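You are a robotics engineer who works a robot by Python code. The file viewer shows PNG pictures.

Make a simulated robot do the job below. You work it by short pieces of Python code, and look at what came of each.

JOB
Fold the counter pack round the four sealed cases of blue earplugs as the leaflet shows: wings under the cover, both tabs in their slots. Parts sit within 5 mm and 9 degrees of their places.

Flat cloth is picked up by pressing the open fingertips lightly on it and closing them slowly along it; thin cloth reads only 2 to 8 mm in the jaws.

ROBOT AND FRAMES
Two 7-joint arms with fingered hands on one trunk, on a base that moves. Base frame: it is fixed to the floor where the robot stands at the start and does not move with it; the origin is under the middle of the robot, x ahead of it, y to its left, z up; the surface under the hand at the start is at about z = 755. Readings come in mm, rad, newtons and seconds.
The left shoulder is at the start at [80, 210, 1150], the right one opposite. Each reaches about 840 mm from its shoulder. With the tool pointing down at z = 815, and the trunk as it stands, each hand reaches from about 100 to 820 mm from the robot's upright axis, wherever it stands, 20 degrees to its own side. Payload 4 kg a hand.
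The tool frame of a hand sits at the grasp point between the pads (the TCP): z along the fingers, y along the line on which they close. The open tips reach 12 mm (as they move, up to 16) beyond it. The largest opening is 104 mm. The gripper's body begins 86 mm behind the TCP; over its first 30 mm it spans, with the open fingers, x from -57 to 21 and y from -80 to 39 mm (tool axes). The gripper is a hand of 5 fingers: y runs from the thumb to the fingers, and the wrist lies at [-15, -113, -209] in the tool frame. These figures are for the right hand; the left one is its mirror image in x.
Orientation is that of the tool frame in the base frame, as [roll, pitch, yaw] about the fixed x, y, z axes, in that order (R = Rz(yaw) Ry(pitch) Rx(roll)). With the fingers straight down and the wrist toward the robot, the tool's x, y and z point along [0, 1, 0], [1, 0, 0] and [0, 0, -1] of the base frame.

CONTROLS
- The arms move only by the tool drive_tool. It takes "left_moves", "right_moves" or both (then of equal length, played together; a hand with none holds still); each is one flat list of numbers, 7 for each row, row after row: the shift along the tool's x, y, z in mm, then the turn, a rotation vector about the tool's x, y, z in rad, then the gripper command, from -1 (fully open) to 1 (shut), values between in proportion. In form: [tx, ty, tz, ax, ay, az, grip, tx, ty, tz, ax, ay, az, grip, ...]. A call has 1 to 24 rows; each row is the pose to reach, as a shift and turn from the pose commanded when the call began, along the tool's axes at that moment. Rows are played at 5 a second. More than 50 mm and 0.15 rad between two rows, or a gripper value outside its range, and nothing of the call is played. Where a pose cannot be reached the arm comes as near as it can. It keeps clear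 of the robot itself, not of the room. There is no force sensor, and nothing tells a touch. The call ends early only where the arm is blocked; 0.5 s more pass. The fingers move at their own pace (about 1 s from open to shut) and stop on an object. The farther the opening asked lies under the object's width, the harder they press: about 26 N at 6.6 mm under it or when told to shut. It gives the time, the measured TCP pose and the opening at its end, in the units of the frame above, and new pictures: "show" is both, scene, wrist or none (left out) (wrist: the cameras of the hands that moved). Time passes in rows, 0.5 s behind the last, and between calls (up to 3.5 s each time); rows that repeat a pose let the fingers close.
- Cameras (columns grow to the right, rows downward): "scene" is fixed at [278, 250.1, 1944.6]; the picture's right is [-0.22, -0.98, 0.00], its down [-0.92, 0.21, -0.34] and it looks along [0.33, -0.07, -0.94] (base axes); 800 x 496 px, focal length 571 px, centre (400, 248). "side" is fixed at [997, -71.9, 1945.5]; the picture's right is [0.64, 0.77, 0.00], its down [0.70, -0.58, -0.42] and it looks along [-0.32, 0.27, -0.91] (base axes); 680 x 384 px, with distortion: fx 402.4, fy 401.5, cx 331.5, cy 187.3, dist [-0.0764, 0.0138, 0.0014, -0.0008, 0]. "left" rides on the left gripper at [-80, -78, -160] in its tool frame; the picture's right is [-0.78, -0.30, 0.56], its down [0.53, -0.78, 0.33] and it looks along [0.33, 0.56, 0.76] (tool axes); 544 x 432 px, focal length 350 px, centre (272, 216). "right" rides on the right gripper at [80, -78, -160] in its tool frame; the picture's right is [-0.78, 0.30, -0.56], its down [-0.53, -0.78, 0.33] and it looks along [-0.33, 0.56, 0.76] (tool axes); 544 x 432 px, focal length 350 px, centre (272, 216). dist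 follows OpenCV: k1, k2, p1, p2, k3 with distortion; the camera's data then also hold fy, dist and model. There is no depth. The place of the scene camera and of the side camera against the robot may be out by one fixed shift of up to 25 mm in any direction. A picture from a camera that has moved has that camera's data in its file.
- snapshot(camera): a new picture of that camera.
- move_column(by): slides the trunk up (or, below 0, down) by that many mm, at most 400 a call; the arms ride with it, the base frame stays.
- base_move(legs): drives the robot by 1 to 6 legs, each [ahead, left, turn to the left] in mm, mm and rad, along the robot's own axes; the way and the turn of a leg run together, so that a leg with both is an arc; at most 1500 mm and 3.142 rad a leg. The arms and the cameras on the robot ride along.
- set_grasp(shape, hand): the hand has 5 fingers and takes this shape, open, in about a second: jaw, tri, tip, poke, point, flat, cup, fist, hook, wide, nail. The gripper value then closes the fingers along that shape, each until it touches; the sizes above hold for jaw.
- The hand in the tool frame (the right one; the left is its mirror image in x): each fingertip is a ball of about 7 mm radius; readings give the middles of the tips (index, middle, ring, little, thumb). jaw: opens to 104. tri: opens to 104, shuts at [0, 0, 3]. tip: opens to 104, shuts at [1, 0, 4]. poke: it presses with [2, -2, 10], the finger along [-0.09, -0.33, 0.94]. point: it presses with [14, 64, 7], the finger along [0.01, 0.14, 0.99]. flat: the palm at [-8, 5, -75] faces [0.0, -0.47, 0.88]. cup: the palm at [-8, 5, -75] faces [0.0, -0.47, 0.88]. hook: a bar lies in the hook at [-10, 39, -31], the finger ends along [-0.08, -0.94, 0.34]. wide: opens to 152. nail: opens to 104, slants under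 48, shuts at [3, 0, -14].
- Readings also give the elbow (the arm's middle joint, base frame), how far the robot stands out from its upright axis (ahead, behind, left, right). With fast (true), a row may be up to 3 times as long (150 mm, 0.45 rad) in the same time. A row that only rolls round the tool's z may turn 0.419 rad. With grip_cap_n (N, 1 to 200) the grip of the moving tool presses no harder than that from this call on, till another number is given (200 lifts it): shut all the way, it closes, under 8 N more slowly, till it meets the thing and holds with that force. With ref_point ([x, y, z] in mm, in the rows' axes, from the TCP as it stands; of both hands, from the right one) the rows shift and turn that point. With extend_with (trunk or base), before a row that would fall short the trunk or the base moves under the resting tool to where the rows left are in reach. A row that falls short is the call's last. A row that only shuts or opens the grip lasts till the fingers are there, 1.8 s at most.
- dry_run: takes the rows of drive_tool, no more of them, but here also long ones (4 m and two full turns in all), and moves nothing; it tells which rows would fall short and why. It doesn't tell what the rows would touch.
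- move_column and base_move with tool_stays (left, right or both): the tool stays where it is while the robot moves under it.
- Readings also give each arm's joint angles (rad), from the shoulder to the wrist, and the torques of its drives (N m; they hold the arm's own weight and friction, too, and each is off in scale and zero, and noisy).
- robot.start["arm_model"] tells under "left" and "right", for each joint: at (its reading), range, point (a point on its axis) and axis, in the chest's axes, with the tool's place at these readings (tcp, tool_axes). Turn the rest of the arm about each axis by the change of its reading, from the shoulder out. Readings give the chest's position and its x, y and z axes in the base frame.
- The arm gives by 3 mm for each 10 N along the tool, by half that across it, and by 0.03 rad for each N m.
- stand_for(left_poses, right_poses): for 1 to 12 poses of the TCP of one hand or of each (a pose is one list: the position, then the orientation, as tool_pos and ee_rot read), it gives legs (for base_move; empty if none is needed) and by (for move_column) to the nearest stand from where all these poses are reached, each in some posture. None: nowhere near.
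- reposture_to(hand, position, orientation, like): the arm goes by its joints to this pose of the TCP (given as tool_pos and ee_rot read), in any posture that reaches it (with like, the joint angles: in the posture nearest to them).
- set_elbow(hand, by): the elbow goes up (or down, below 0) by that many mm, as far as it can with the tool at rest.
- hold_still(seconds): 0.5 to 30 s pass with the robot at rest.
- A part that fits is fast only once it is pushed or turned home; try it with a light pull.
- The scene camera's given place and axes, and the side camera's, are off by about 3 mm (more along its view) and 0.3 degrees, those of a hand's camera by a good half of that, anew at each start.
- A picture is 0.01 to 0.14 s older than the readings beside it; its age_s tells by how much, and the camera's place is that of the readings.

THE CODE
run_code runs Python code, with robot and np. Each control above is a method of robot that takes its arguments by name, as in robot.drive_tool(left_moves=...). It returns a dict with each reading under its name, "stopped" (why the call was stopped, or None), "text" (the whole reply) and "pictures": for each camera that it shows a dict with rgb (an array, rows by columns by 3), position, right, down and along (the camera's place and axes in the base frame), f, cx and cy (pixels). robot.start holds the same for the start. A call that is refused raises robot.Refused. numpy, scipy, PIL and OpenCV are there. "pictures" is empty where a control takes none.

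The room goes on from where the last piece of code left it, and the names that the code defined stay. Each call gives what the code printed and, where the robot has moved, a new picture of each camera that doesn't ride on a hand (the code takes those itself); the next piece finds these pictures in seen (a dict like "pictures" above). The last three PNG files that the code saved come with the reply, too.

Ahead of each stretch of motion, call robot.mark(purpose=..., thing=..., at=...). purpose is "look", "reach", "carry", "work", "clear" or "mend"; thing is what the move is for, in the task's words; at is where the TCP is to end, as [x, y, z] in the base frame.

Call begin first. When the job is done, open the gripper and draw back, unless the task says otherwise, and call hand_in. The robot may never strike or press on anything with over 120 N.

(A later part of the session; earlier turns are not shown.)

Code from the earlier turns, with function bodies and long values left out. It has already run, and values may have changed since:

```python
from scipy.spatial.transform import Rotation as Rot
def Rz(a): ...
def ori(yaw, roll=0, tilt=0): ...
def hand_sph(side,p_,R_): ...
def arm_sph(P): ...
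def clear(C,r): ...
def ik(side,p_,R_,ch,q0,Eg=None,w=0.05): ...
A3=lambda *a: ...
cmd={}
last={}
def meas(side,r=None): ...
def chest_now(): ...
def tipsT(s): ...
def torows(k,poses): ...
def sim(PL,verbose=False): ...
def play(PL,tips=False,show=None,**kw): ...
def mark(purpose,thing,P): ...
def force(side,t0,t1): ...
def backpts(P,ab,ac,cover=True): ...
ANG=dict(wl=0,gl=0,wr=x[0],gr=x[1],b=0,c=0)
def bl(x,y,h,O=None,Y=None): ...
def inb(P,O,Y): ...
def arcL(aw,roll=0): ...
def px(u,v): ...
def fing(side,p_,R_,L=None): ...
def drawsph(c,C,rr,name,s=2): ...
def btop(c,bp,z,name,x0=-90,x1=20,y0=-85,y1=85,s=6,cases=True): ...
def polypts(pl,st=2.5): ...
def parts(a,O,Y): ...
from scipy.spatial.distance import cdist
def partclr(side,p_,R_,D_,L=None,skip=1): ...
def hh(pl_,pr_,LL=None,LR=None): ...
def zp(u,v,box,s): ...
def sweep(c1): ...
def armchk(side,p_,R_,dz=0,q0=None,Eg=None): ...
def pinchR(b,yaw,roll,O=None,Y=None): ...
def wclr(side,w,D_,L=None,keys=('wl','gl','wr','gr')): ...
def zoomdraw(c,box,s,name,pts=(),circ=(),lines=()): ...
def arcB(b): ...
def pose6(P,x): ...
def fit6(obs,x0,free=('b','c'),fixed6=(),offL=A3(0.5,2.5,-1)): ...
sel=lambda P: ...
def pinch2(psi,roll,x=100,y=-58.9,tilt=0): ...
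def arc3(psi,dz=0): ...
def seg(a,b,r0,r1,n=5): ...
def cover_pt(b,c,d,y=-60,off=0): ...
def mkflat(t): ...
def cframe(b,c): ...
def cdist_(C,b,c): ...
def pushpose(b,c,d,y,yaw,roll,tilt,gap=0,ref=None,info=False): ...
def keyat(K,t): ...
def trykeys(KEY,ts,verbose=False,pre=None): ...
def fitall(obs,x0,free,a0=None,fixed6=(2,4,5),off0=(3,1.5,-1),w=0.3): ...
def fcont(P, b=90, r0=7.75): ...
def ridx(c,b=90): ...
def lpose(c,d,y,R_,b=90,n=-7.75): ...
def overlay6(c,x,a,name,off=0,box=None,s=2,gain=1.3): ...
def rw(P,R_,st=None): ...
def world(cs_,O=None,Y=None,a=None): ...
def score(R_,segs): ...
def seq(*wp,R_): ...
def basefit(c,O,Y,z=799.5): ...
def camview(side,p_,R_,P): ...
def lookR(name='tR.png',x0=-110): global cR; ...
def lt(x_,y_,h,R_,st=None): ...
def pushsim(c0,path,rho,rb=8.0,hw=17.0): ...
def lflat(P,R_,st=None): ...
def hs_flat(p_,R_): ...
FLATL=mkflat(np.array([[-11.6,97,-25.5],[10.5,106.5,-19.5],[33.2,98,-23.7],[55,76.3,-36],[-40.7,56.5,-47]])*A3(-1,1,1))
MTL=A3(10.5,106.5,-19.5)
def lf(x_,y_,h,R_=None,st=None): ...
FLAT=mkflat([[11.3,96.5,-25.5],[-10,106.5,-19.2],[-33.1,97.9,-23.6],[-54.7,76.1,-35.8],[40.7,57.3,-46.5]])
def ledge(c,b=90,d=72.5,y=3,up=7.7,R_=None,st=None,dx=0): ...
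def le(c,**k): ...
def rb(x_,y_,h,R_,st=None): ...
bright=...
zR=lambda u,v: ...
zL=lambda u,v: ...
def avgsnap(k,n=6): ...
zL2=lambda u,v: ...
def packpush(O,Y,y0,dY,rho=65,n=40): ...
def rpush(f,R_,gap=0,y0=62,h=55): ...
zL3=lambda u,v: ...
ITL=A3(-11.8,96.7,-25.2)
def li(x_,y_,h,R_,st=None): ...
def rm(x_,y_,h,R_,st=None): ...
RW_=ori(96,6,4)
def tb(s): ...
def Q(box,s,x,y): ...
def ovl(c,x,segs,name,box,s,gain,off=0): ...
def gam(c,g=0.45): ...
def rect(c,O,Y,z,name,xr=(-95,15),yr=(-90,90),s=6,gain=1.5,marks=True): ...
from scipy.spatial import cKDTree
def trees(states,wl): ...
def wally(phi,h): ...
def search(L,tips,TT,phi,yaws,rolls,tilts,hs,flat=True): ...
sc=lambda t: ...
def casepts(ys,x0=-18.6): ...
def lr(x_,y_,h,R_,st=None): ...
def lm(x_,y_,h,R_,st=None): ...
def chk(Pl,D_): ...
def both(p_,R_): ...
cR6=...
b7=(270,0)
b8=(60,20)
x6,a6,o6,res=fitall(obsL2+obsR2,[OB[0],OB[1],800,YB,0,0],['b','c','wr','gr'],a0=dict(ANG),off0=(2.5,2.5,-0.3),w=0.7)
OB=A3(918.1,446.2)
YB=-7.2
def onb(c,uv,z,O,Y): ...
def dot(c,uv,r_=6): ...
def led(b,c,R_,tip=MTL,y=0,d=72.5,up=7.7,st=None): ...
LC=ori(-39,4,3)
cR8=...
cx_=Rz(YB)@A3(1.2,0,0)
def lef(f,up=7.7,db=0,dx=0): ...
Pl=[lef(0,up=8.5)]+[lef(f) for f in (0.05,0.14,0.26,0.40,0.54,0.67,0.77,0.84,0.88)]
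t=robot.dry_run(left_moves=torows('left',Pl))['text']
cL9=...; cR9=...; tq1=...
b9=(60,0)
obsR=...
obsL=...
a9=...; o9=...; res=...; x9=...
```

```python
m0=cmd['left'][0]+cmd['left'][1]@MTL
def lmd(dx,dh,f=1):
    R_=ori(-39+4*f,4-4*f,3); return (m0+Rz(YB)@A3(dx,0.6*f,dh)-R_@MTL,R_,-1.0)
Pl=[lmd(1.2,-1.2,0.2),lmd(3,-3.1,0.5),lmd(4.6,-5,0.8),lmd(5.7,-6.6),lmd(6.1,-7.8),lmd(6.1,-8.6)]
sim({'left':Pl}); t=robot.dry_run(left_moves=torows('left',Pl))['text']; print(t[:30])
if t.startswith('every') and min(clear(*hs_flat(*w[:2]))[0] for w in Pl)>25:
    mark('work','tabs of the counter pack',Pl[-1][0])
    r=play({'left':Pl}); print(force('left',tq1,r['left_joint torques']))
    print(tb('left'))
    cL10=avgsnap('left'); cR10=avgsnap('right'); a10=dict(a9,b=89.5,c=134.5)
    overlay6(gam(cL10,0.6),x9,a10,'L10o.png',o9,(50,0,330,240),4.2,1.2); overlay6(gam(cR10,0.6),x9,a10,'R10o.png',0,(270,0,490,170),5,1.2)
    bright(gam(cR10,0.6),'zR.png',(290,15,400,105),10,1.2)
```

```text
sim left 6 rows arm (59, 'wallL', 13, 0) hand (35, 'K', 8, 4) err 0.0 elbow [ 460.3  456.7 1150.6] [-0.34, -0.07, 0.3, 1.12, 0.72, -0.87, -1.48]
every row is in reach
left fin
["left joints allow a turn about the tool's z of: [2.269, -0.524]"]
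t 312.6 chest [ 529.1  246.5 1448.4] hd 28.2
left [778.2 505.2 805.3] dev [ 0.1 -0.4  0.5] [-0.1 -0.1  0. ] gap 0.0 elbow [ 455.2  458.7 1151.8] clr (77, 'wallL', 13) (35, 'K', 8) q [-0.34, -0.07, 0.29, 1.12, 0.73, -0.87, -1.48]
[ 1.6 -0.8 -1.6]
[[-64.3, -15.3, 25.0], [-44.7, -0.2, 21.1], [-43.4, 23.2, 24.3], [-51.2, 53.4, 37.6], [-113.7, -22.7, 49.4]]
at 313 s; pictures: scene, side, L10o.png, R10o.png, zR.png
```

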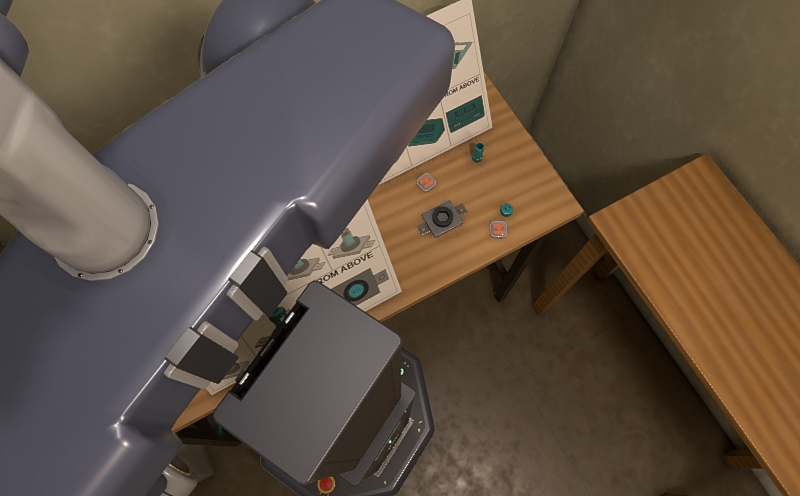

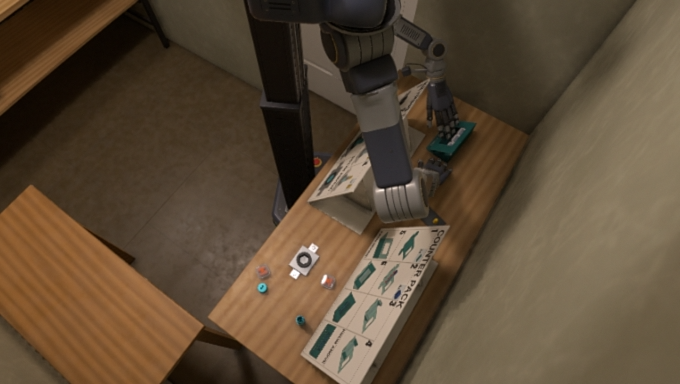

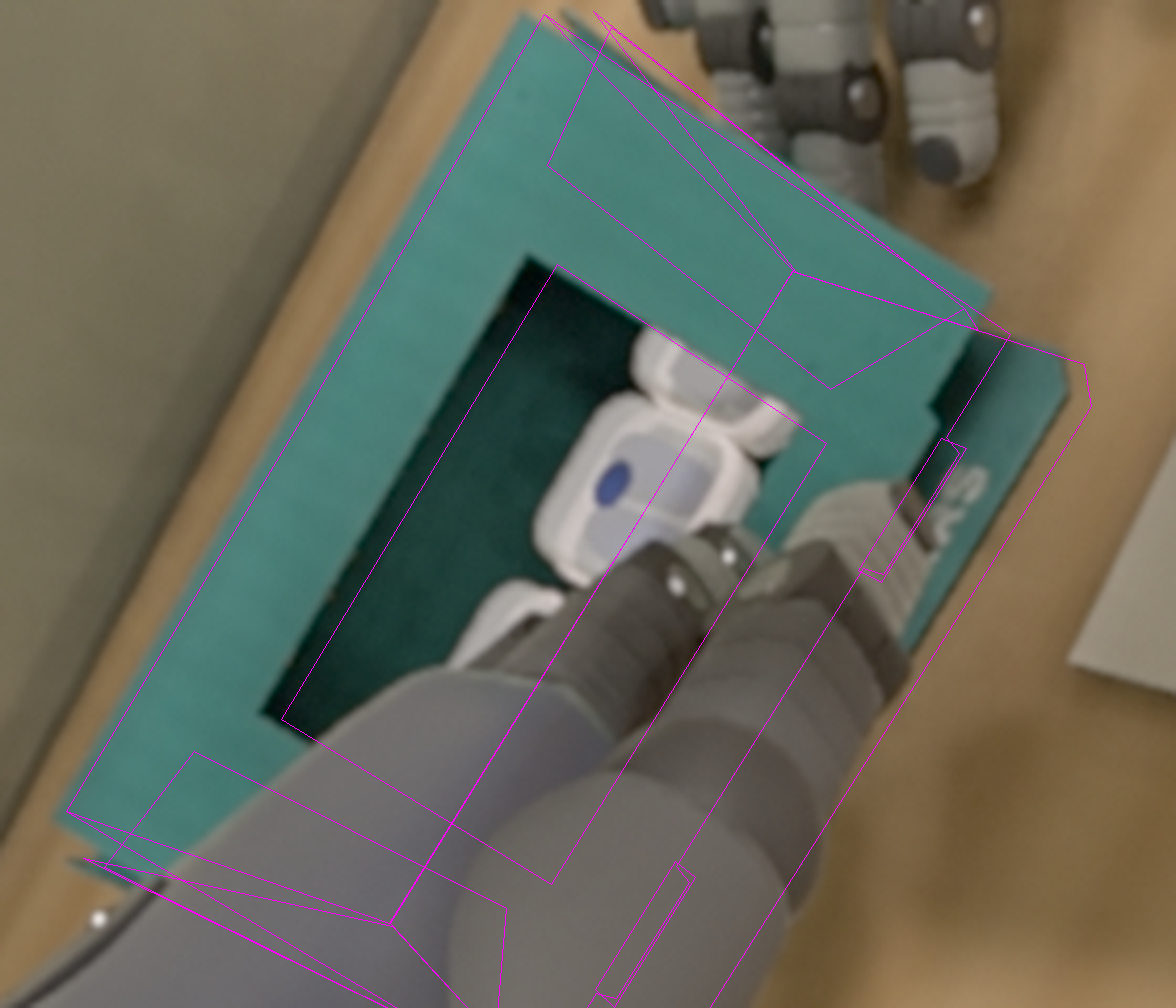

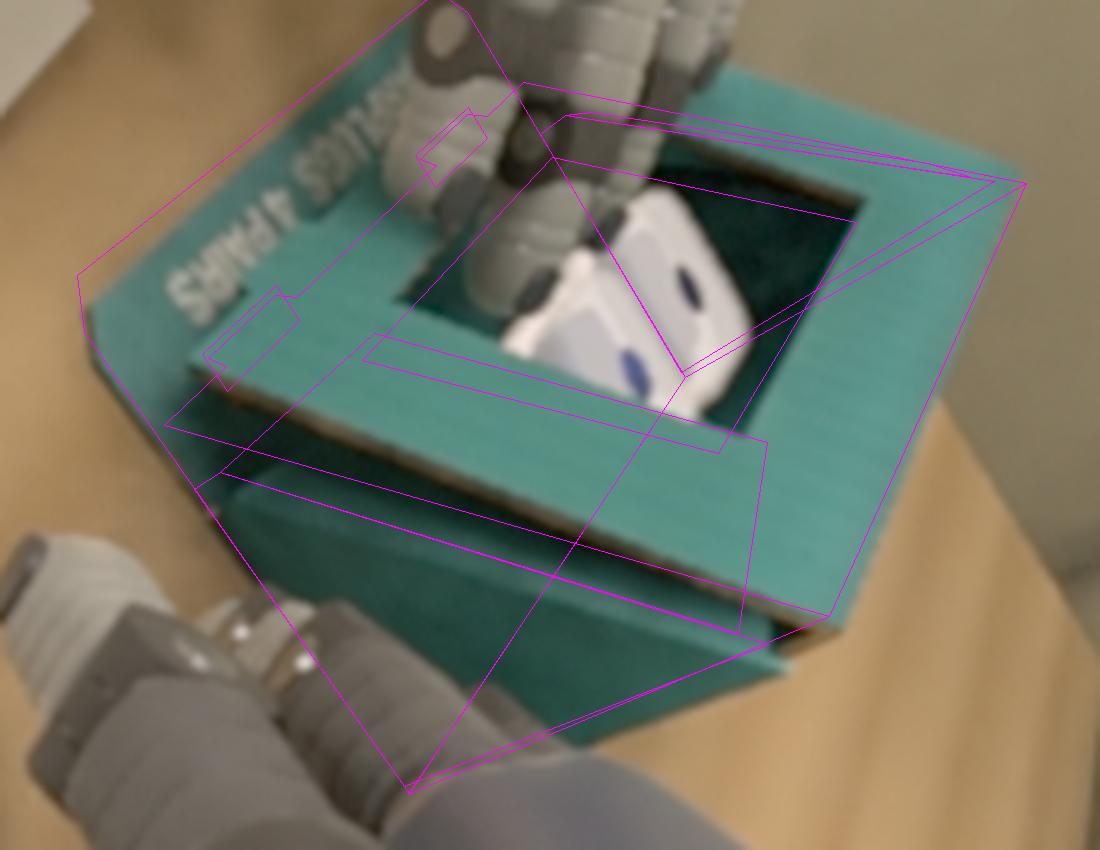

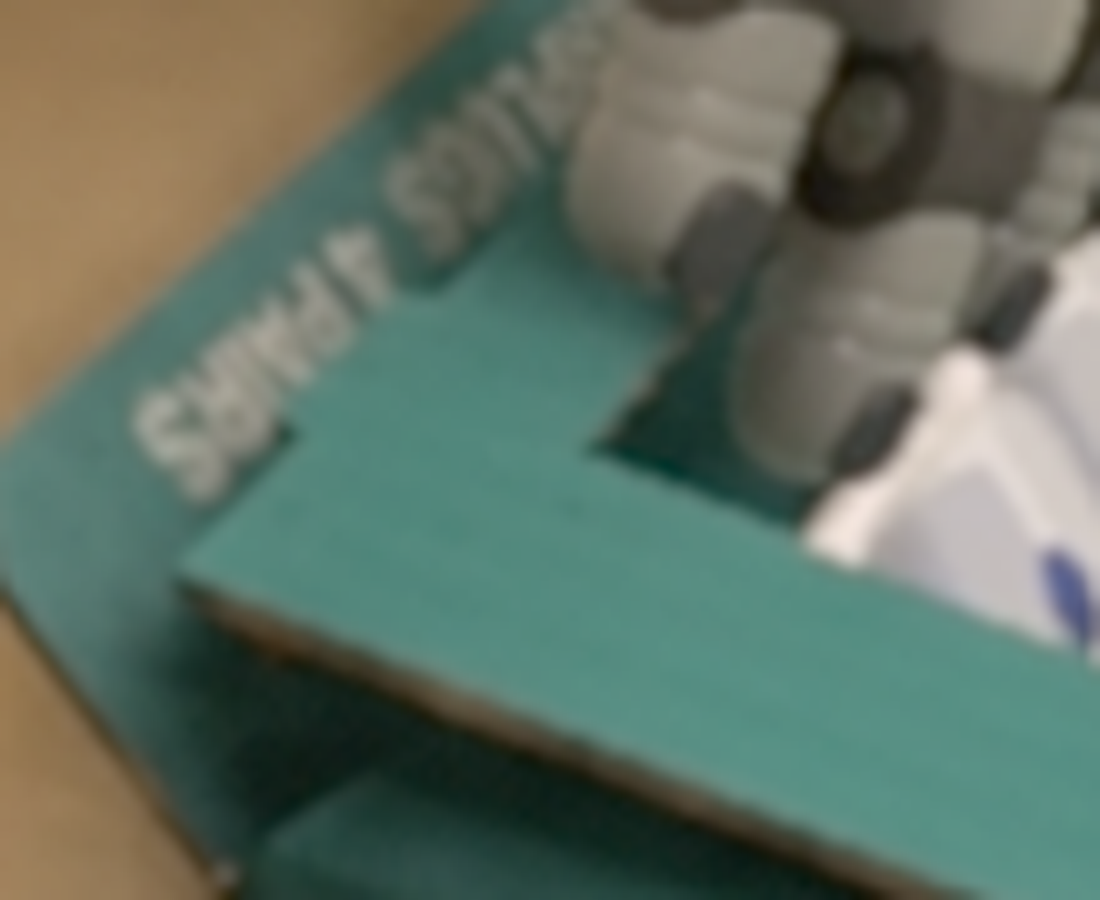

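```python
b10=(50,0)
obsR=[('R',cR10,k,Q(b7,5,*v)) for k,v in dict(tR=(841,628),tL=(1022,174),cR=(188,362),wnR=(745,432),wnL=(868,201),wfR=(392,302),bFR1=(88,306),bFR2=(92,358),rtop=(792,667)).items()]
obsL=[('L',cL10,k,Q(b10,4.2,*v)) for k,v in dict(tR=(523,12),tL=(52,820),cR=(994,291),wnR=(527,255),wnL=(260,712),wfR=(804,421),bFR2=(1064,352),bFR1=(1071,394),ltop=(64,859),rtop=(560,8)).items()]
x10,a10,o10,res=fitall(obsL+obsR,[OB[0],OB[1],800,YB,0,0],['b','c','wl','wr'],a0=dict(ANG,b=89,c=127),off0=(2.3,3.2,-1.3),w=0.7); print(x10,a10,o10,res)
print('tab',backpts(A3(155.3,0,0),a10['b'],a10['c']),'ledge',backpts(A3(136,0,0),a10['b'],a10['c']))
print(fitall(obsL+obsR,[OB[0],OB[1],800,YB,0,0],['b','c','wl','wr'],a0=dict(ANG,b=89,c=127),fixed6=(),off0=(2.3,3.2,-1.3),w=0.7))
OB=x10[:2].copy(); YB=x10[3]; ANG.update(a10); print(tb('left'),tb('right'))
C,rr=fing('left',*meas('left'),FLATL); D_=parts(ANG,OB,YB); d=cdist(C,D_['c']).min(1)-rr-0.75
for i in (0,1,2,14,15,16,17,18,28,29,30,31,42,43): print(i,np.round(np.r_[inb(C[i],OB,YB),C[i,2]-800],1),round(d[i],1))
print(np.array(r['left_fingertips']))
```

```text
[920.  447.4 800.   -5.8   0.    0. ] {'wl': 84.4, 'gl': 74, 'wr': 84.7, 'gr': 71, 'b': 90.3, 'c': 125.5} [2.4 3.7 0.8] [1.  0.8 1.2 1.3 2.  0.9 0.9 0.9 0.9 1.1 0.6 0.6 1.2 2.8 0.6 1.  1.  1.4 1. ]
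tab [[-74.8   0.    9.8]] ledge [[-59.1   0.   21.1]]
(array([920.1, 446.6, 800.6,  -5.9,  -0.1,  -0.5]), {'wl': 84.3, 'gl': 74, 'wr': 84.7, 'gr': 71, 'b': 90.2, 'c': 125.4}, array([2.8, 4.3, 0.2]), array([1. , 0.9, 1.3, 1.2, 1.9, 0.8, 0.6, 0.5, 1. , 1.1, 1.2, 1. , 1.1, 2.4, 0.4, 1. , 0.3, 1.3, 1. ]))
[[-66.4, -15.1, 25.0], [-46.5, -0.5, 21.1], [-44.6, 22.9, 24.3], [-51.6, 53.3, 37.6], [-116.0, -21.3, 49.4]] [[-40.7, -101.2, 11.9], [-20.5, -86.8, 8.8], [2.9, -89.9, 15.2], [26.9, -106.1, 31.1], [-63.4, -143.8, 33.1]]
0 [-66.9 -14.7  26. ] 0.8
1 [-71.3 -11.8  29.3] 5.8
2 [-75.8  -8.9  32.7] 10.9
14 [-48.1   0.1  19.5] 5.3
15 [-53.3   3.   23.4] 0.6
16 [-58.6   5.9  27.3] -0.3
17 [-63.9   8.8  31.1] 3.2
18 [-69.1  11.7  35. ] 8.4
28 [-44.2  24.   24.1] 9.8
29 [-49.2  26.3  28. ] 6.5
30 [-54.2  28.6  31.8] 5.7
31 [-59.3  31.   35.6] 7.5
42 [-52.   53.3  37.5] 1.4
43 [-56.9  55.   41.4] 7.1
[[-11.7  97.6 -24.6]
 [ 10.8 108.1 -21.2]
 [ 32.1  98.2 -23.9]
 [ 55.2  76.6 -36.1]
 [-41.3  56.2 -46.9]]
at 313 s; pictures: none, as the robot has not moved
```

```python
Tc=cKDTree(casepts((54.5,19.7,-19.8,-54.6),-18.6)); R0=cmd['left'][1]
STs=[(90,125.5,7.75),(89.5,134.6,7.75),(89.5,134.6,5.0)]
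TC=[cKDTree(parts(dict(ANG,b=b_,c=c_),OB,YB)['c']) for b_,c_,_ in STs]
def surf(b,c,R_,tip=ITL,y=-15,d=76.5,n=7.75):
    o_,E=cframe(b,c); nn=E[:,2]*np.sign(E[2,2]); return (o_+E@A3(d,y,0)+n*nn-R_@tip,R_,-1.0)
o_,E=cframe(90.3,125.5); print('index in cover frame',E.T@(tipsT('left')[0]-o_),E.T@(cmd['left'][0]+R0@ITL-o_))
out=[]; ch=chest_now(); q0=np.array(last['r']['left_joint angles'])
for yaw in range(-47,-24,3):
  for roll in range(-24,3,3):
    for tilt in range(-18,7,3):
        R_=ori(yaw,roll,tilt); dm=99; dk=99; hc=(99,); dt=99
        for (b_,c_,n_),T_ in zip(STs,TC):
            w=surf(b_,c_,R_,n=n_); C,rr=fing('left',*w[:2],FLATL)
            dm=min(dm,(T_.query(C[14:])[0]-rr[14:]-0.75).min()); dk=min(dk,(Tc.query(C)[0]-rr).min()); dt=min(dt,(C[:,2]-rr-800).min()); hc=min(hc,clear(*hs_flat(*w[:2])))
        out.append((yaw,roll,tilt,round(float(dm),1),round(float(dk),1),round(float(dt),1),hc,round(np.degrees(Rot.from_matrix(R_@R0.T).magnitude()))))
out.sort(key=lambda t:-min(t[3]*15+15,t[4]*12,t[6][0],33)+0.3*t[7])
for t in out[:14]: print(t)
```

```text
index in cover frame [ 76.1 -15.1  -7.5] [ 77.  -14.5  -7.9]
(-38, -24, -18, 3.4, 0.9, 1.2, (10, 'K', 8), 32)
(-26, -24, -6, 3.3, 0.4, 7.2, (4, 'K', 8), 27)
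(-38, -24, -15, 3.7, 0.4, 3.3, (11, 'K', 8), 30)
(-35, -24, -12, 3.9, 0.4, 5.5, (4, 'K', 8), 28)
(-26, -21, -9, 2.5, 0.2, 7.2, (4, 'K', 8), 26)
(-29, -24, -9, 3.8, 0.3, 7.2, (3, 'K', 8), 28)
(-35, -24, -9, 4.1, 0.2, 7.2, (6, 'K', 8), 27)
(-32, -24, -9, 4.1, 0.2, 7.2, (3, 'K', 8), 27)
(-26, -12, 3, 0.3, -0.1, 5.4, (9, 'K', 8), 15)
(-26, -21, -12, 2.5, 0.4, 7.3, (2, 'K', 8), 28)
(-35, -21, -18, 2.3, 0.2, 2.9, (6, 'K', 8), 30)
(-29, -24, -6, 3.8, 0.1, 7.2, (5, 'K', 8), 26)
(-26, -24, -3, 3.4, 0.1, 7.2, (6, 'K', 8), 26)
(-26, -24, -9, 3.3, 0.7, 7.2, (2, 'K', 8), 29)
at 313 s; pictures: none, as the robot has not moved
```

```python
LC2=cmd['left'][1]; m0=cmd['left'][0]+LC2@MTL
def ledP(b,c): o_,E=cframe(b,c); return o_+E@A3(72.5,0,0)
L0=ledP(90.3,125.5); off=m0-L0; print(Rz(-YB)@off)
def at(P): return (P-LC2@MTL,LC2,-1.0)
ex=Rz(YB)@A3(1,0,0); ez=A3(0,0,1)
Pl=[at(ledP(90.3-22.3*f,125.5-20*f)+off) for f in (0.08,0.27,0.52,0.78,1.0)]
Lr=ledP(68,105.5)
Pl+=[at(Lr+ex*a_+ez*h_) for a_,h_ in ((9,7),(3,12),(-2,12.5),(-3.3,11.5))]
for w in Pl: P=w[0]+LC2@MTL; print(np.round(inb(P,OB,YB),1),round(P[2]-800,1),clear(*hs_flat(*w[:2])))
sim({'left':Pl}); t=robot.dry_run(left_moves=torows('left',Pl))['text']; print(t[:30])
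if t.startswith('every') and min(clear(*hs_flat(*w[:2]))[0] for w in Pl)>22:
    mark('mend','cover of the counter pack',Pl[-1][0])
    r=play({'left':Pl}); print(tb('left'))
    cL11=avgsnap('left'); cR11=avgsnap('right'); a11=dict(a10,b=68,c=105.5,wl=86,wr=86)
    overlay6(gam(cL11,0.6),x10,a11,'L11o.png',o10,(60,20,380,300),3.6,1.2); overlay6(gam(cR11,0.6),x10,a11,'R11o.png',0,(270,0,490,170),5,1.2)
```

```text
[10.9  0.4 -2.4]
[-48.7   0.4] 22.2 (37, 'K', 8)
[-48.8   0.4] 30.9 (40, 'K', 8)
[-47.1   0.4] 42.6 (43, 'K', 8)
[-42.9   0.4] 54.8 (45, 'K', 8)
[-37.4   0.4] 64.7 (45, 'K', 8)
[-39.2   0. ] 74.1 (50, 'K', 8)
[-45.2   0. ] 79.1 (56, 'K', 8)
[-50.2   0. ] 79.6 (60, 'K', 8)
[-51.5   0. ] 78.6 (61, 'K', 8)
sim left 9 rows arm (76, 'wallL', 13, 0) hand (37, 'K', 8, 0) err 0.0 elbow [ 435.7  453.8 1154.9] [-0.35, -0.15, 0.28, 1.4, 0.65, -1.02, -1.31]
every row is in reach
left fin
["left joints allow a turn about the tool's z of: [2.269, -3.316]"]
t 314.6 chest [ 528.9  246.7 1449.2] hd 28.2
left [773.4 505.7 865.8] dev [-1.4  0.2  1.1] [-0.1 -0.1  0.1] gap 96.0 elbow [ 430.2  457.9 1156.2] clr (78, 'wallL', 13) (63, 'K', 8) q [-0.42, -0.16, 0.33, 1.4, 0.66, -1.0, -1.3]
[[-72.6, -14.6, 84.2], [-53.2, 1.1, 79.0], [-49.4, 23.0, 84.7], [-56.5, 53.4, 98.0], [-120.8, -21.2, 109.8]]
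at 315 s; pictures: scene, side, L11o.png, R11o.png
```

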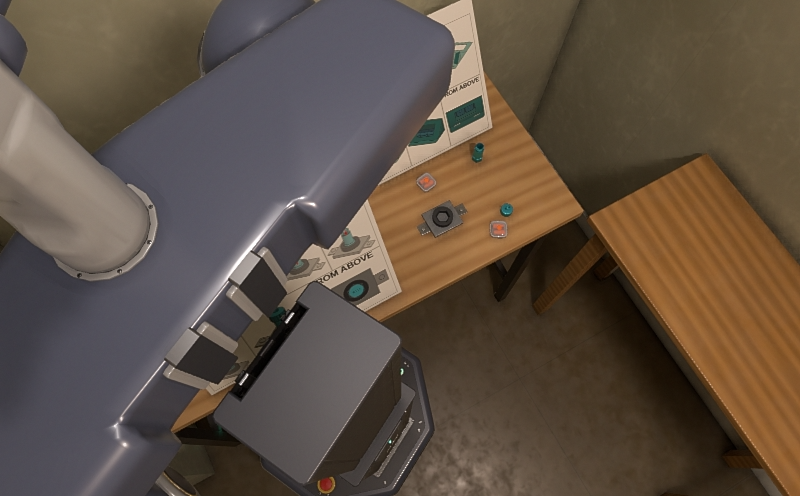

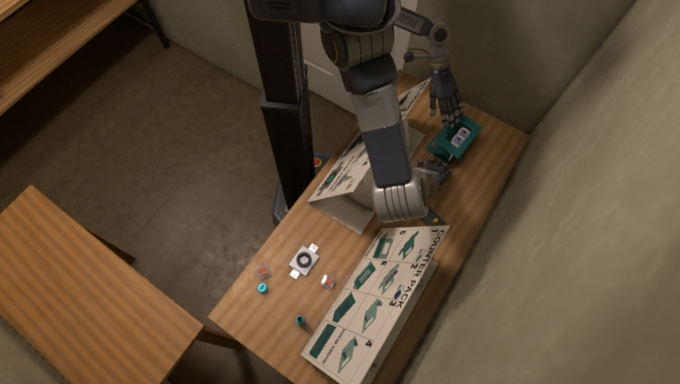

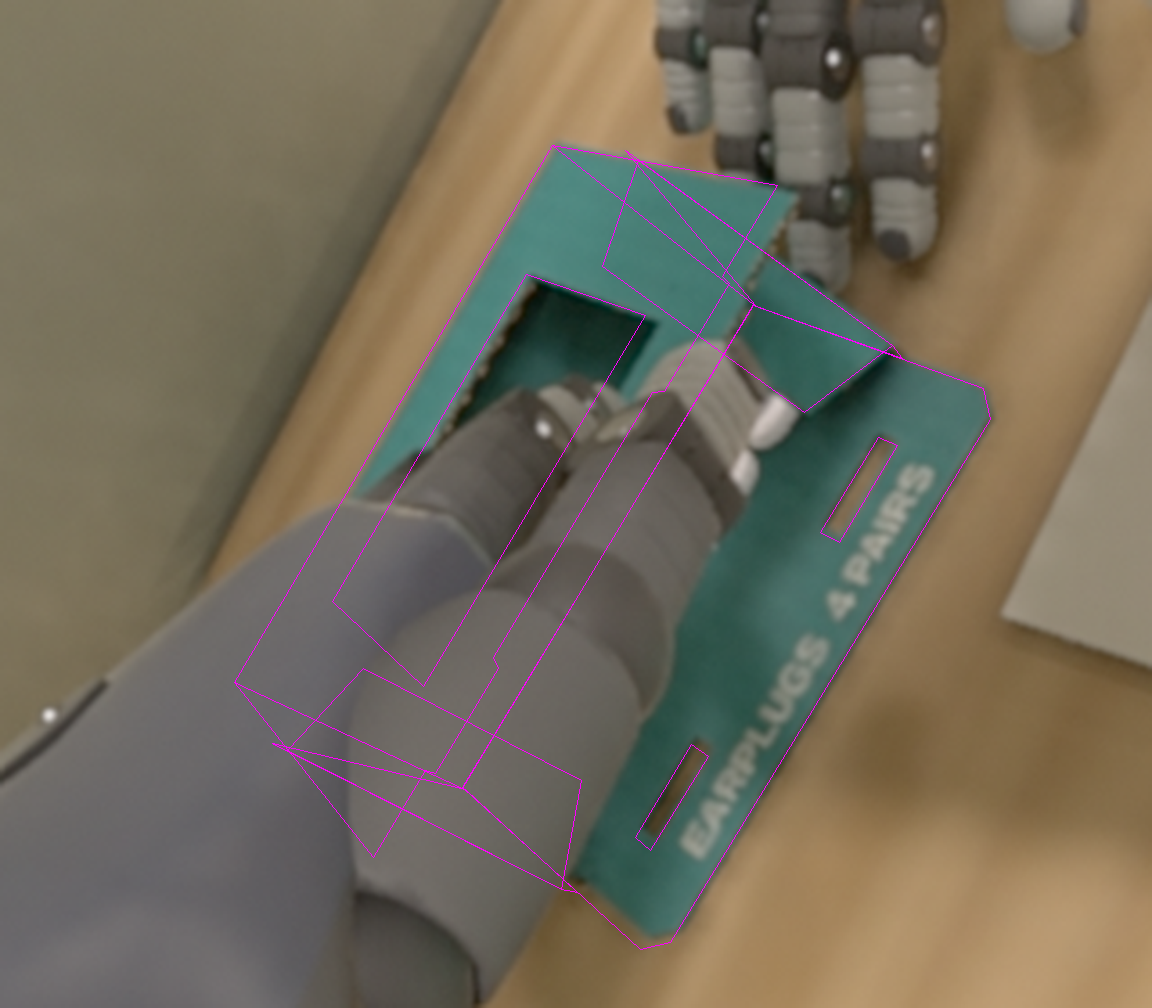

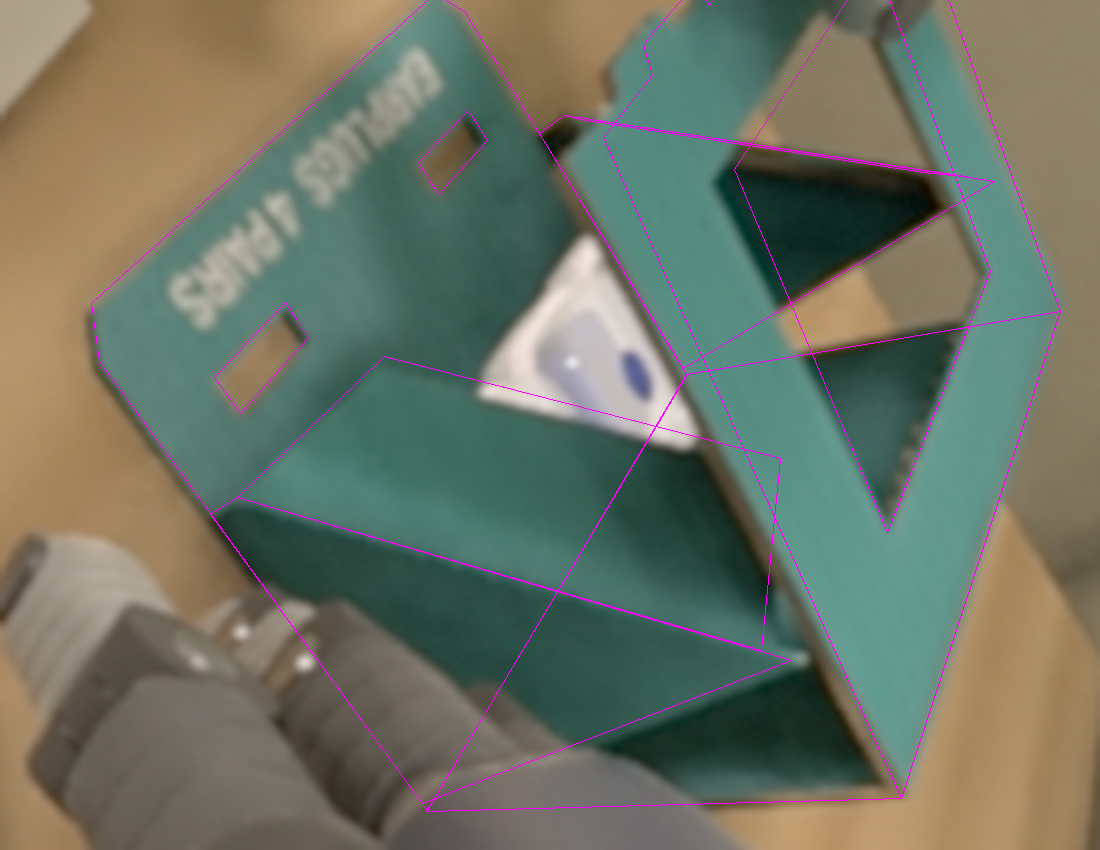

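```python
obsR=[('R',cR11,k,Q(b7,5,*v)) for k,v in dict(tR=(903,796),tL=(1057,309),cR=(563,156),wnR=(888,530),wnL=(988,272),wfR=(713,183),bFR1=(88,308),bFR2=(93,360),rtop=(810,658),sRfr=(217,381),sRbr=(241,413),sRbl=(306,341),sRfl=(286,305)).items()]
obsL=[('L',cL11,k,Q(b8,3.6,*v)) for k,v in dict(tR=(557,147),cR=(797,195),wnR=(532,276),wfR=(660,321),bFR2=(986,388),bFR1=(990,418),bFL1=(678,932),bFL2=(652,938)).items()]
x11,a11,o11,res=fitall(obsL+obsR,[OB[0],OB[1],800,YB,0,0],['b','c','wr'],a0=dict(ANG,b=68,c=108),off0=(2.3,3.2,-0.5),w=0.7); print(x11,a11,o11,res)
OB=x11[:2].copy(); YB=x11[3]; ex=Rz(YB)@A3(1,0,0)
b0,c0=a11['b'],a11['c']; print('ledge',inb(ledP(b0,c0),OB,YB),ledP(b0,c0)[2]-800,tb('left')[1])
offB=-3.2*ex+7.3*ez
def bc(f): return b0+(88.3-b0)*f,c0+(127.5-c0)*f
Pl=[at(ledP(b0,c0)+offB+1.5*ez)]+[at(ledP(*bc(f))+offB) for f in (0.05,0.17,0.33,0.51,0.68,0.83,0.94,1.0)]
for w in Pl: P=w[0]+LC2@MTL; print(np.round(inb(P,OB,YB),1),round(P[2]-800,1),clear(*hs_flat(*w[:2])))
t=robot.dry_run(left_moves=torows('left',Pl))['text']; print(t[:30])
if t.startswith('every') and min(clear(*hs_flat(*w[:2]))[0] for w in Pl)>22 and abs(b0-68.5)<2 and abs(c0-108)<3:
    mark('work','cover of the counter pack',at(ledP(89.5,134.3)+offB)[0])
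    r=play({'left':Pl}); print(tb('left')); tq1=np.array(r['left_joint torques'])
    cL12=avgsnap('left'); cR12=avgsnap('right'); a12=dict(a11,b=88.3,c=127.5,wl=84.5,wr=84.7)
    overlay6(gam(cL12,0.6),x11,a12,'L12o.png',o11,(50,0,330,240),4.2,1.2); overlay6(gam(cR12,0.6),x11,a12,'R12o.png',0,(270,0,490,170),5,1.2)
```

```text
[920.1 447.2 800.   -5.5   0.    0. ] {'wl': 84.4, 'gl': 74, 'wr': 87.8, 'gr': 71, 'b': 68.5, 'c': 107.5} [ 3.6  2.4 -1.3] [0.2 1.1 0.9 0.6 1.  1.  0.8 1.9 0.2 0.5 1.7 1.6 0.9 0.8 0.7 1.7 2.6 0.5 0.8 0.6 0.2]
ledge [-49.1   0. ] 64.13885991330324 [-53.2, 1.5, 79.0]
[-52.3   0. ] 72.9 (59, 'K', 8)
[-53.4   0. ] 69.3 (58, 'K', 8)
[-55.9  -0. ] 64.1 (58, 'K', 8)
[-58.4   0. ] 57.1 (57, 'K', 8)
[-60.2  -0. ] 49.2 (55, 'K', 8)
[-61.   0.] 41.8 (53, 'K', 8)
[-61.   0.] 35.4 (50, 'K', 8)
[-60.5   0. ] 30.8 (48, 'K', 8)
[-60.1   0. ] 28.4 (47, 'K', 8)
every row is in reach
left fin
["left joints allow a turn about the tool's z of: [2.269, -2.793]"]
t 316.9 chest [ 528.2  246.  1450.4] hd 28.2
left [764.9 505.3 815.8] dev [-1.4 -0.7  1.3] [-0.2 -0.1  0.1] gap 96.0 elbow [ 444.6  457.  1156.9] clr (77, 'wallL', 13) (48, 'K', 8) q [-0.41, -0.13, 0.35, 1.19, 0.74, -0.89, -1.46]
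[[-81.2, -15.3, 34.4], [-66.6, 2.0, 25.3], [-57.1, 23.2, 34.1], [-64.8, 52.7, 48.0], [-129.4, -21.7, 60.0]]
at 317 s; pictures: scene, side, L12o.png, R12o.png
```

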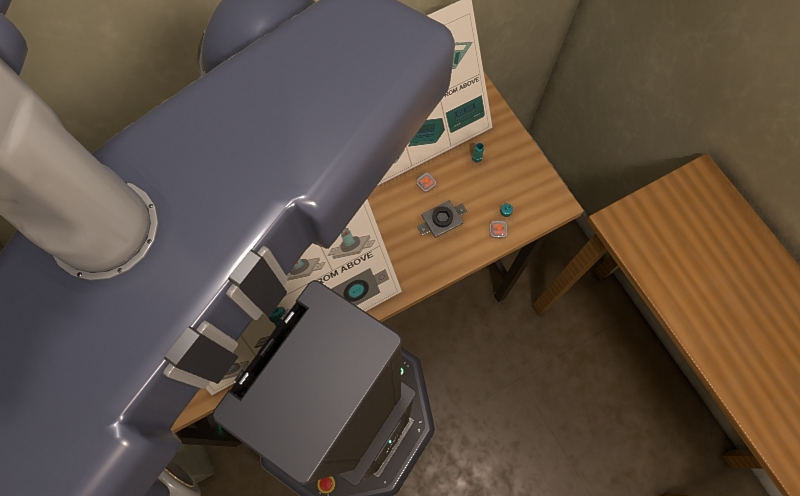

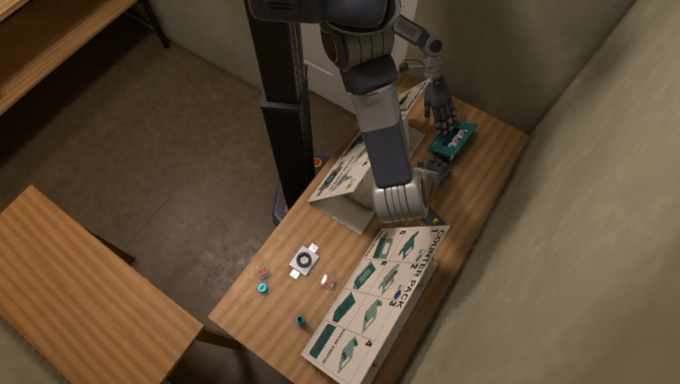

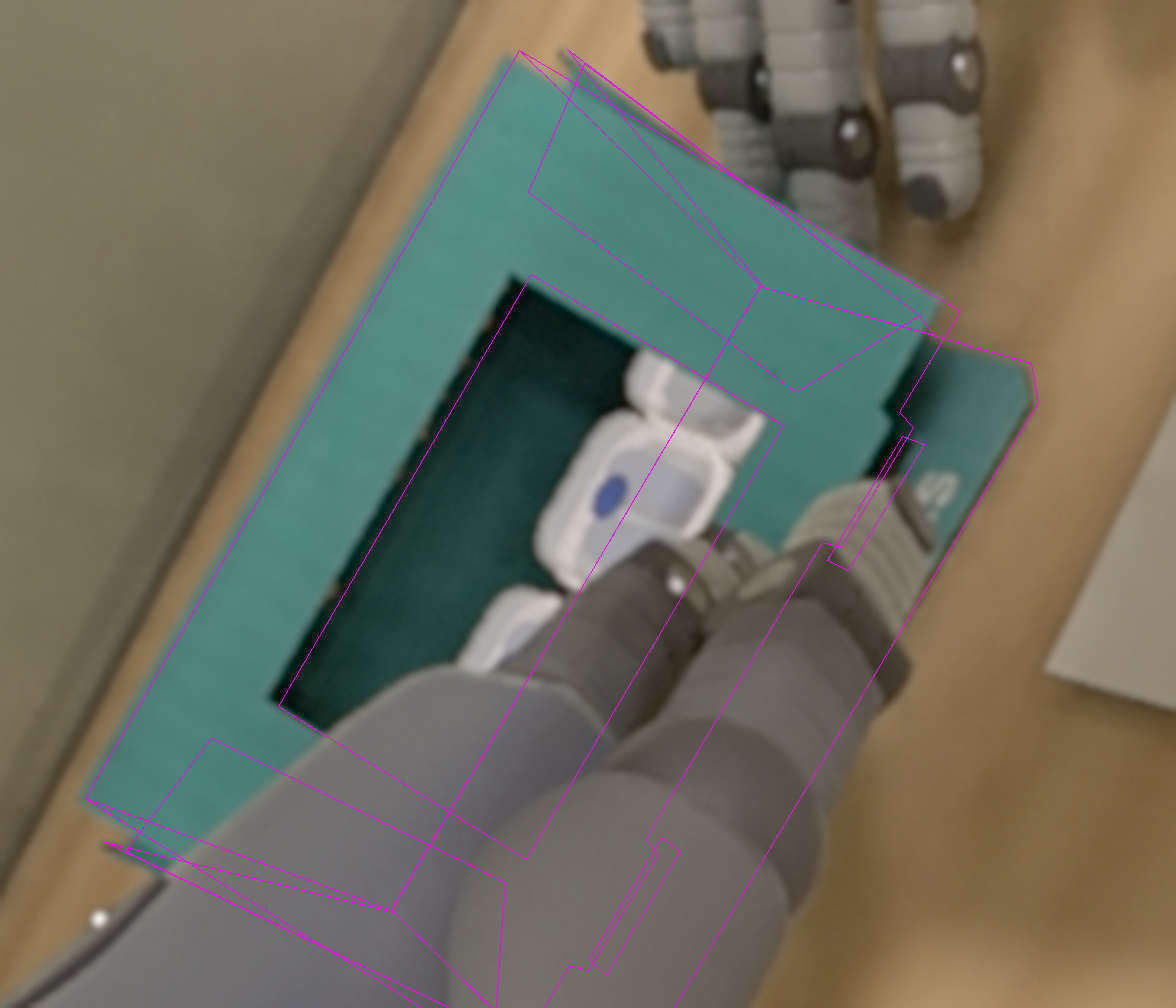

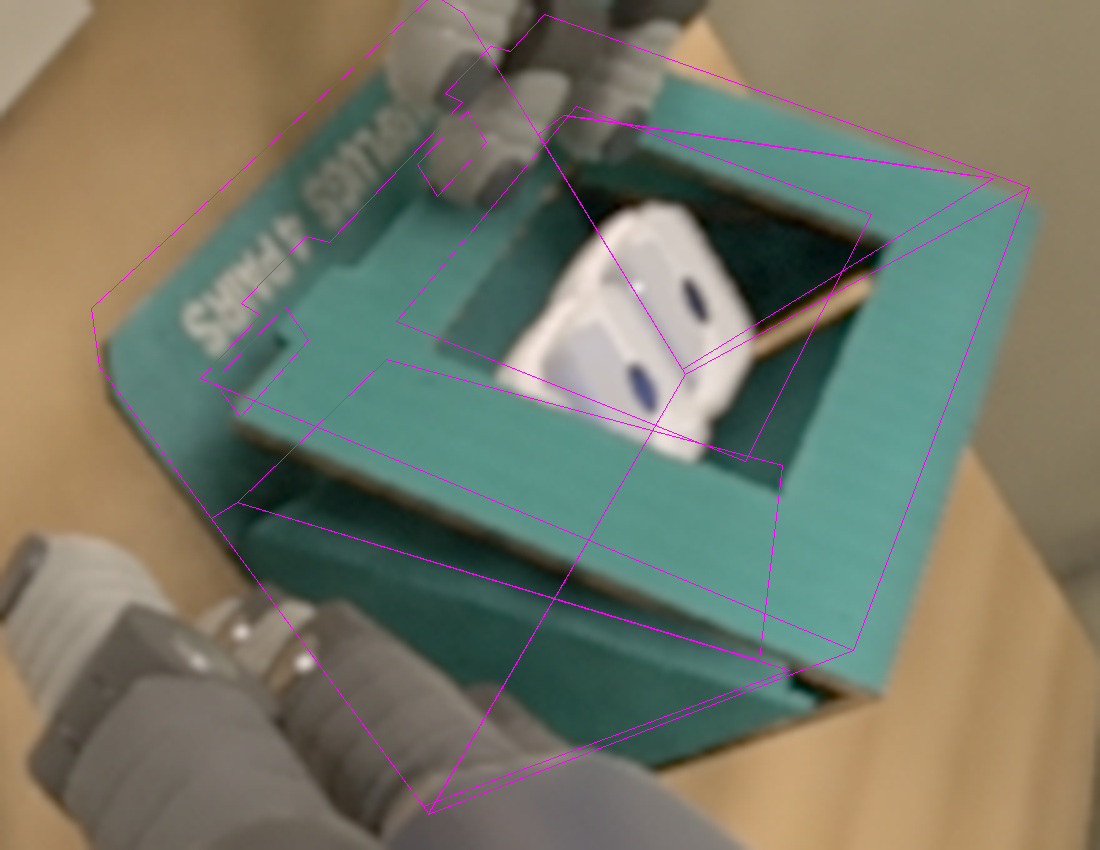

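```python
obsR=[('R',cR12,k,Q(b7,5,*v)) for k,v in dict(tR=(881,690),tL=(1041,208),cR=(235,414),wnR=(783,495),wnL=(888,240),wfR=(433,349),bFR1=(104,344),bFR2=(110,396),rtop=(818,704)).items()]
obsL=[('L',cL12,k,Q(b10,4.2,*v)) for k,v in dict(tR=(506,55),tL=(78,799),cR=(942,300),wnR=(511,273),wnL=(268,697),wfR=(765,417),bFR2=(1026,364),bFR1=(1035,403),ltop=(100,845),rtop=(560,53)).items()]
x12,a12,o12,res=fitall(obsL+obsR,[OB[0],OB[1],800,YB,0,0],['b','c','wl','wr'],a0=dict(ANG,b=86,c=128),off0=(2.6,3,-1),w=0.7); print(x12,a12,o12,res)
print('tab',backpts(A3(155.3,0,0),a12['b'],a12['c']),'ledge',backpts(A3(136,0,0),a12['b'],a12['c']))
OB=x12[:2].copy(); YB=x12[3]; ANG.update(a12); print(tb('left'),tb('right'))
o_,E=cframe(a12['b'],a12['c']); print('middle in cover frame',E.T@(tipsT('left')[1]-o_))
print(np.array(r['left_fingertips']),np.array(r['right_fingertips']), meas('right')[0]-cmd['right'][0], r['right_joint angles'])
overlay6(gam(cL12,0.6),x12,a12,'L12o.png',o12,(50,0,330,240),4.2,1.2); overlay6(gam(cR12,0.6),x12,a12,'R12o.png',0,(270,0,490,170),5,1.2)
```

```text
[923.4 447.2 800.   -4.6   0.    0. ] {'wl': 85.0, 'gl': 74, 'wr': 84.4, 'gr': 71, 'b': 85.8, 'c': 128.2} [ 1.1  3.5 -1.1] [0.8 0.2 0.4 1.2 2.  0.4 1.  1.4 1.  0.4 1.  0.9 1.2 2.3 0.2 1.3 1.3 1.4 2.3]
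tab [[-71.5   0.   12. ]] ledge [[-55.5   0.   22.8]]
[[-84.7, -14.2, 34.4], [-69.8, 2.8, 25.3], [-60.1, 23.8, 34.1], [-67.3, 53.4, 48.0], [-133.0, -19.9, 60.0]] [[-46.3, -100.5, 12.0], [-25.8, -86.5, 8.9], [-2.5, -90.0, 15.3], [21.2, -106.7, 31.2], [-69.8, -142.6, 33.2]]
middle in cover frame [ 83.    2.8 -10.1]
[[-12.   96.3 -23.3]
 [ 10.2 101.  -14.4]
 [ 33.3  98.4 -23.2]
 [ 55.2  76.6 -36.1]
 [-41.3  56.2 -46.9]] [[ 12.   95.8 -24.9]
 [-10.3 106.  -20.1]
 [-33.1  97.9 -23.6]
 [-54.7  76.1 -35.8]
 [ 40.7  57.3 -46.5]] [-0.2 -2.2  0.2] [1.014, 0.799, -2.536, 1.14, 1.995, -0.038, -1.433]
at 317 s; pictures: L12o.png, R12o.png
```

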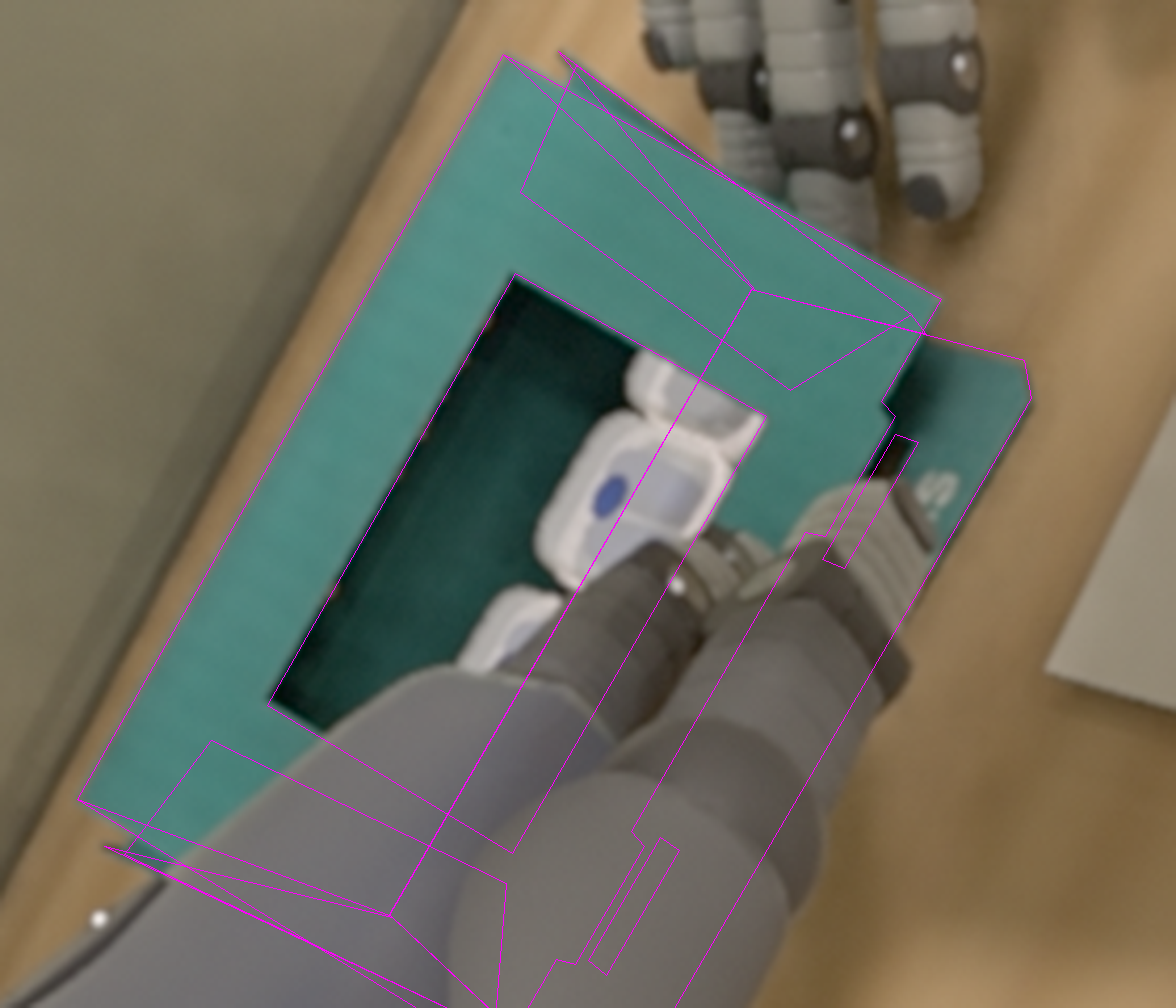

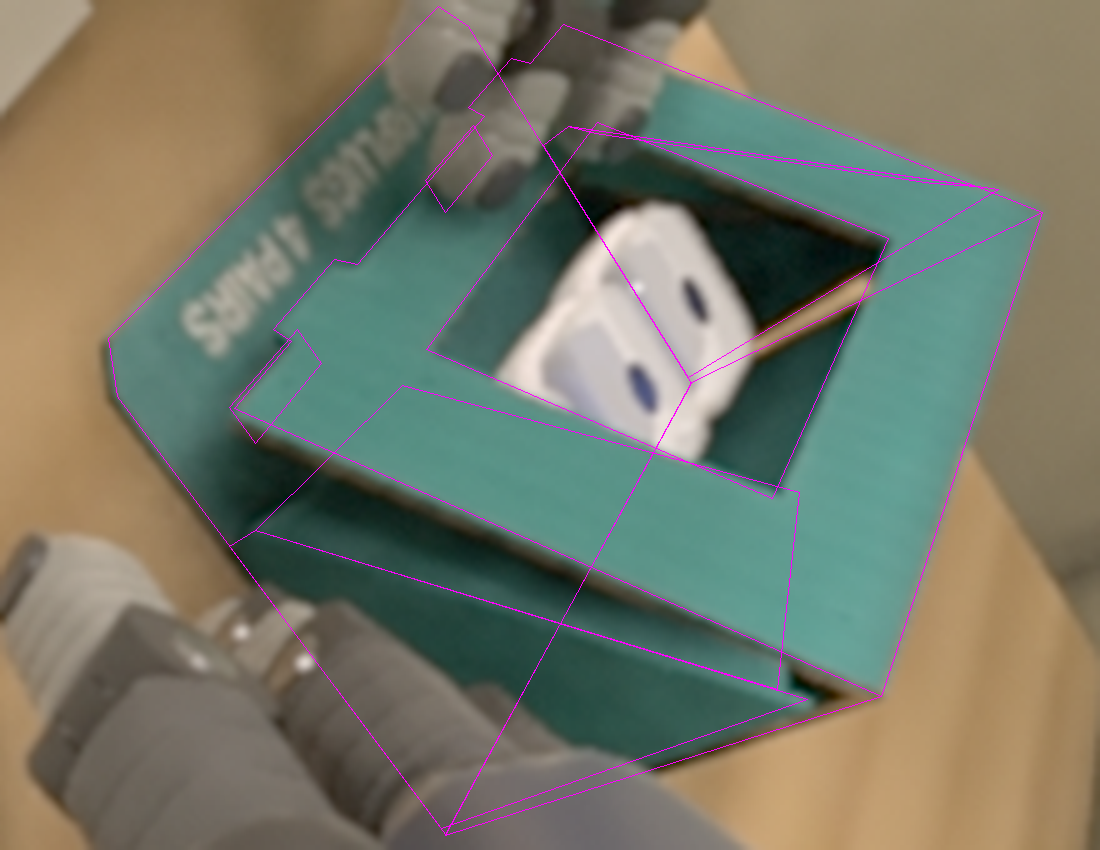

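```python
def rb(x_,y_,h,R_,st=None): return rw(bl(x_,y_,h),R_,st)
Dall=[parts(dict(ANG,b=b_,c=c_),OB,YB) for b_,c_ in ((85.8,128.2),(90,134.3))]
TB=[cKDTree(np.vstack([D[k] for k in ('b','c','wr','gr')])) for D in Dall]
ch=chest_now(); qr=np.array(last['r']['right_joint angles']); out=[]
for y,h in ((-5,51),(-15,51)):
  for yaw in range(90,126,5):
    for roll in range(-6,19,4):
      for tilt in range(-8,9,4):
        R_=ori(yaw,roll,tilt); dm=99
        for T_,x_ in zip(TB,(11.6,7.75)):
            w=rb(x_,y,h,R_); C,rr=fing('right',*w[:2],FLAT); d=T_.query(C)[0]-rr-0.75; dm=min(dm,d[2:].min()); d1=d[1]
        if dm<2.5: continue
        hc=clear(*hand_sph('right',*w[:2])); q,e,P=ik('right',w[0],R_,ch,qr)
        out.append((y,h,yaw,roll,tilt,round(float(dm),1),round(float(d1),1),hc,clear(*arm_sph(P))[:2],round(e),hh(cmd['left'],w,FLATL,FLAT)[0],round(np.degrees(Rot.from_matrix(R_@RW_.T).magnitude())),np.round(q,2).tolist()))
out.sort(key=lambda t:-min(t[5]*8,t[7][0],t[8][0],40)+0.5*t[11]); print(len(out))
for t in out[:14]: print(t)
```

```text
98
(-15, 51, 115, 2, 8, 4.1, 2.5, (35, 'wallB', 0), (37, 'wallB'), 0, 62, 19, [0.49, 0.93, -2.14, 0.79, 2.17, -0.55, -1.58])
(-5, 51, 110, -2, 8, 3.9, 2.2, (36, 'wallB', 0), (38, 'wallB'), 0, 61, 16, [0.46, 0.93, -2.14, 0.77, 2.2, -0.56, -1.47])
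(-5, 51, 105, -6, 4, 3.7, 2.1, (35, 'wallB', 0), (37, 'wallB'), 0, 61, 14, [0.5, 0.86, -2.08, 0.72, 2.27, -0.61, -1.54])
(-15, 51, 105, -6, 4, 3.7, 2.1, (35, 'wallB', 0), (38, 'wallB'), 0, 62, 14, [0.54, 0.86, -2.09, 0.75, 2.26, -0.61, -1.54])
(-5, 51, 115, 2, 8, 4.0, 2.4, (34, 'wallB', 0), (36, 'wallB'), 0, 61, 19, [0.45, 0.92, -2.12, 0.77, 2.18, -0.56, -1.58])
(-15, 51, 110, -2, 4, 3.8, 2.3, (32, 'wallB', 0), (34, 'wallB'), 0, 62, 16, [0.53, 0.87, -2.08, 0.74, 2.24, -0.61, -1.64])
(-15, 51, 110, -2, 8, 3.8, 2.3, (37, 'wallB', 0), (39, 'wallB'), 0, 62, 16, [0.5, 0.93, -2.16, 0.8, 2.19, -0.56, -1.48])
(-5, 51, 110, -2, 4, 3.7, 2.3, (31, 'wallB', 0), (33, 'wallB'), 0, 61, 16, [0.49, 0.86, -2.06, 0.71, 2.25, -0.61, -1.63])
(-5, 51, 105, -6, 0, 3.6, 2.2, (31, 'wallB', 0), (33, 'wallB'), 0, 61, 15, [0.52, 0.8, -2.0, 0.64, 2.33, -0.67, -1.69])
(-15, 51, 105, -6, 0, 3.6, 2.2, (32, 'wallB', 0), (34, 'wallB'), 0, 62, 15, [0.56, 0.8, -2.01, 0.67, 2.31, -0.67, -1.7])
(-5, 51, 105, -6, 8, 3.5, 2.0, (38, 'wallB', 0), (40, 'wallB'), 0, 61, 15, [0.47, 0.92, -2.16, 0.78, 2.22, -0.57, -1.38])
(-5, 51, 110, 2, 8, 3.5, 2.0, (48, 'wallB', 0), (50, 'wallB'), 0, 61, 15, [0.49, 0.94, -2.18, 0.85, 2.15, -0.47, -1.45])
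(-15, 51, 105, -6, 8, 3.5, 2.1, (39, 'wallB', 0), (41, 'wallB'), 0, 62, 15, [0.51, 0.92, -2.17, 0.81, 2.21, -0.56, -1.38])
(-5, 51, 105, -2, 4, 3.3, 1.9, (47, 'wallB', 0), (49, 'wallB'), 0, 61, 12, [0.55, 0.86, -2.11, 0.8, 2.21, -0.52, -1.52])
at 317 s; pictures: none, as the robot has not moved
```

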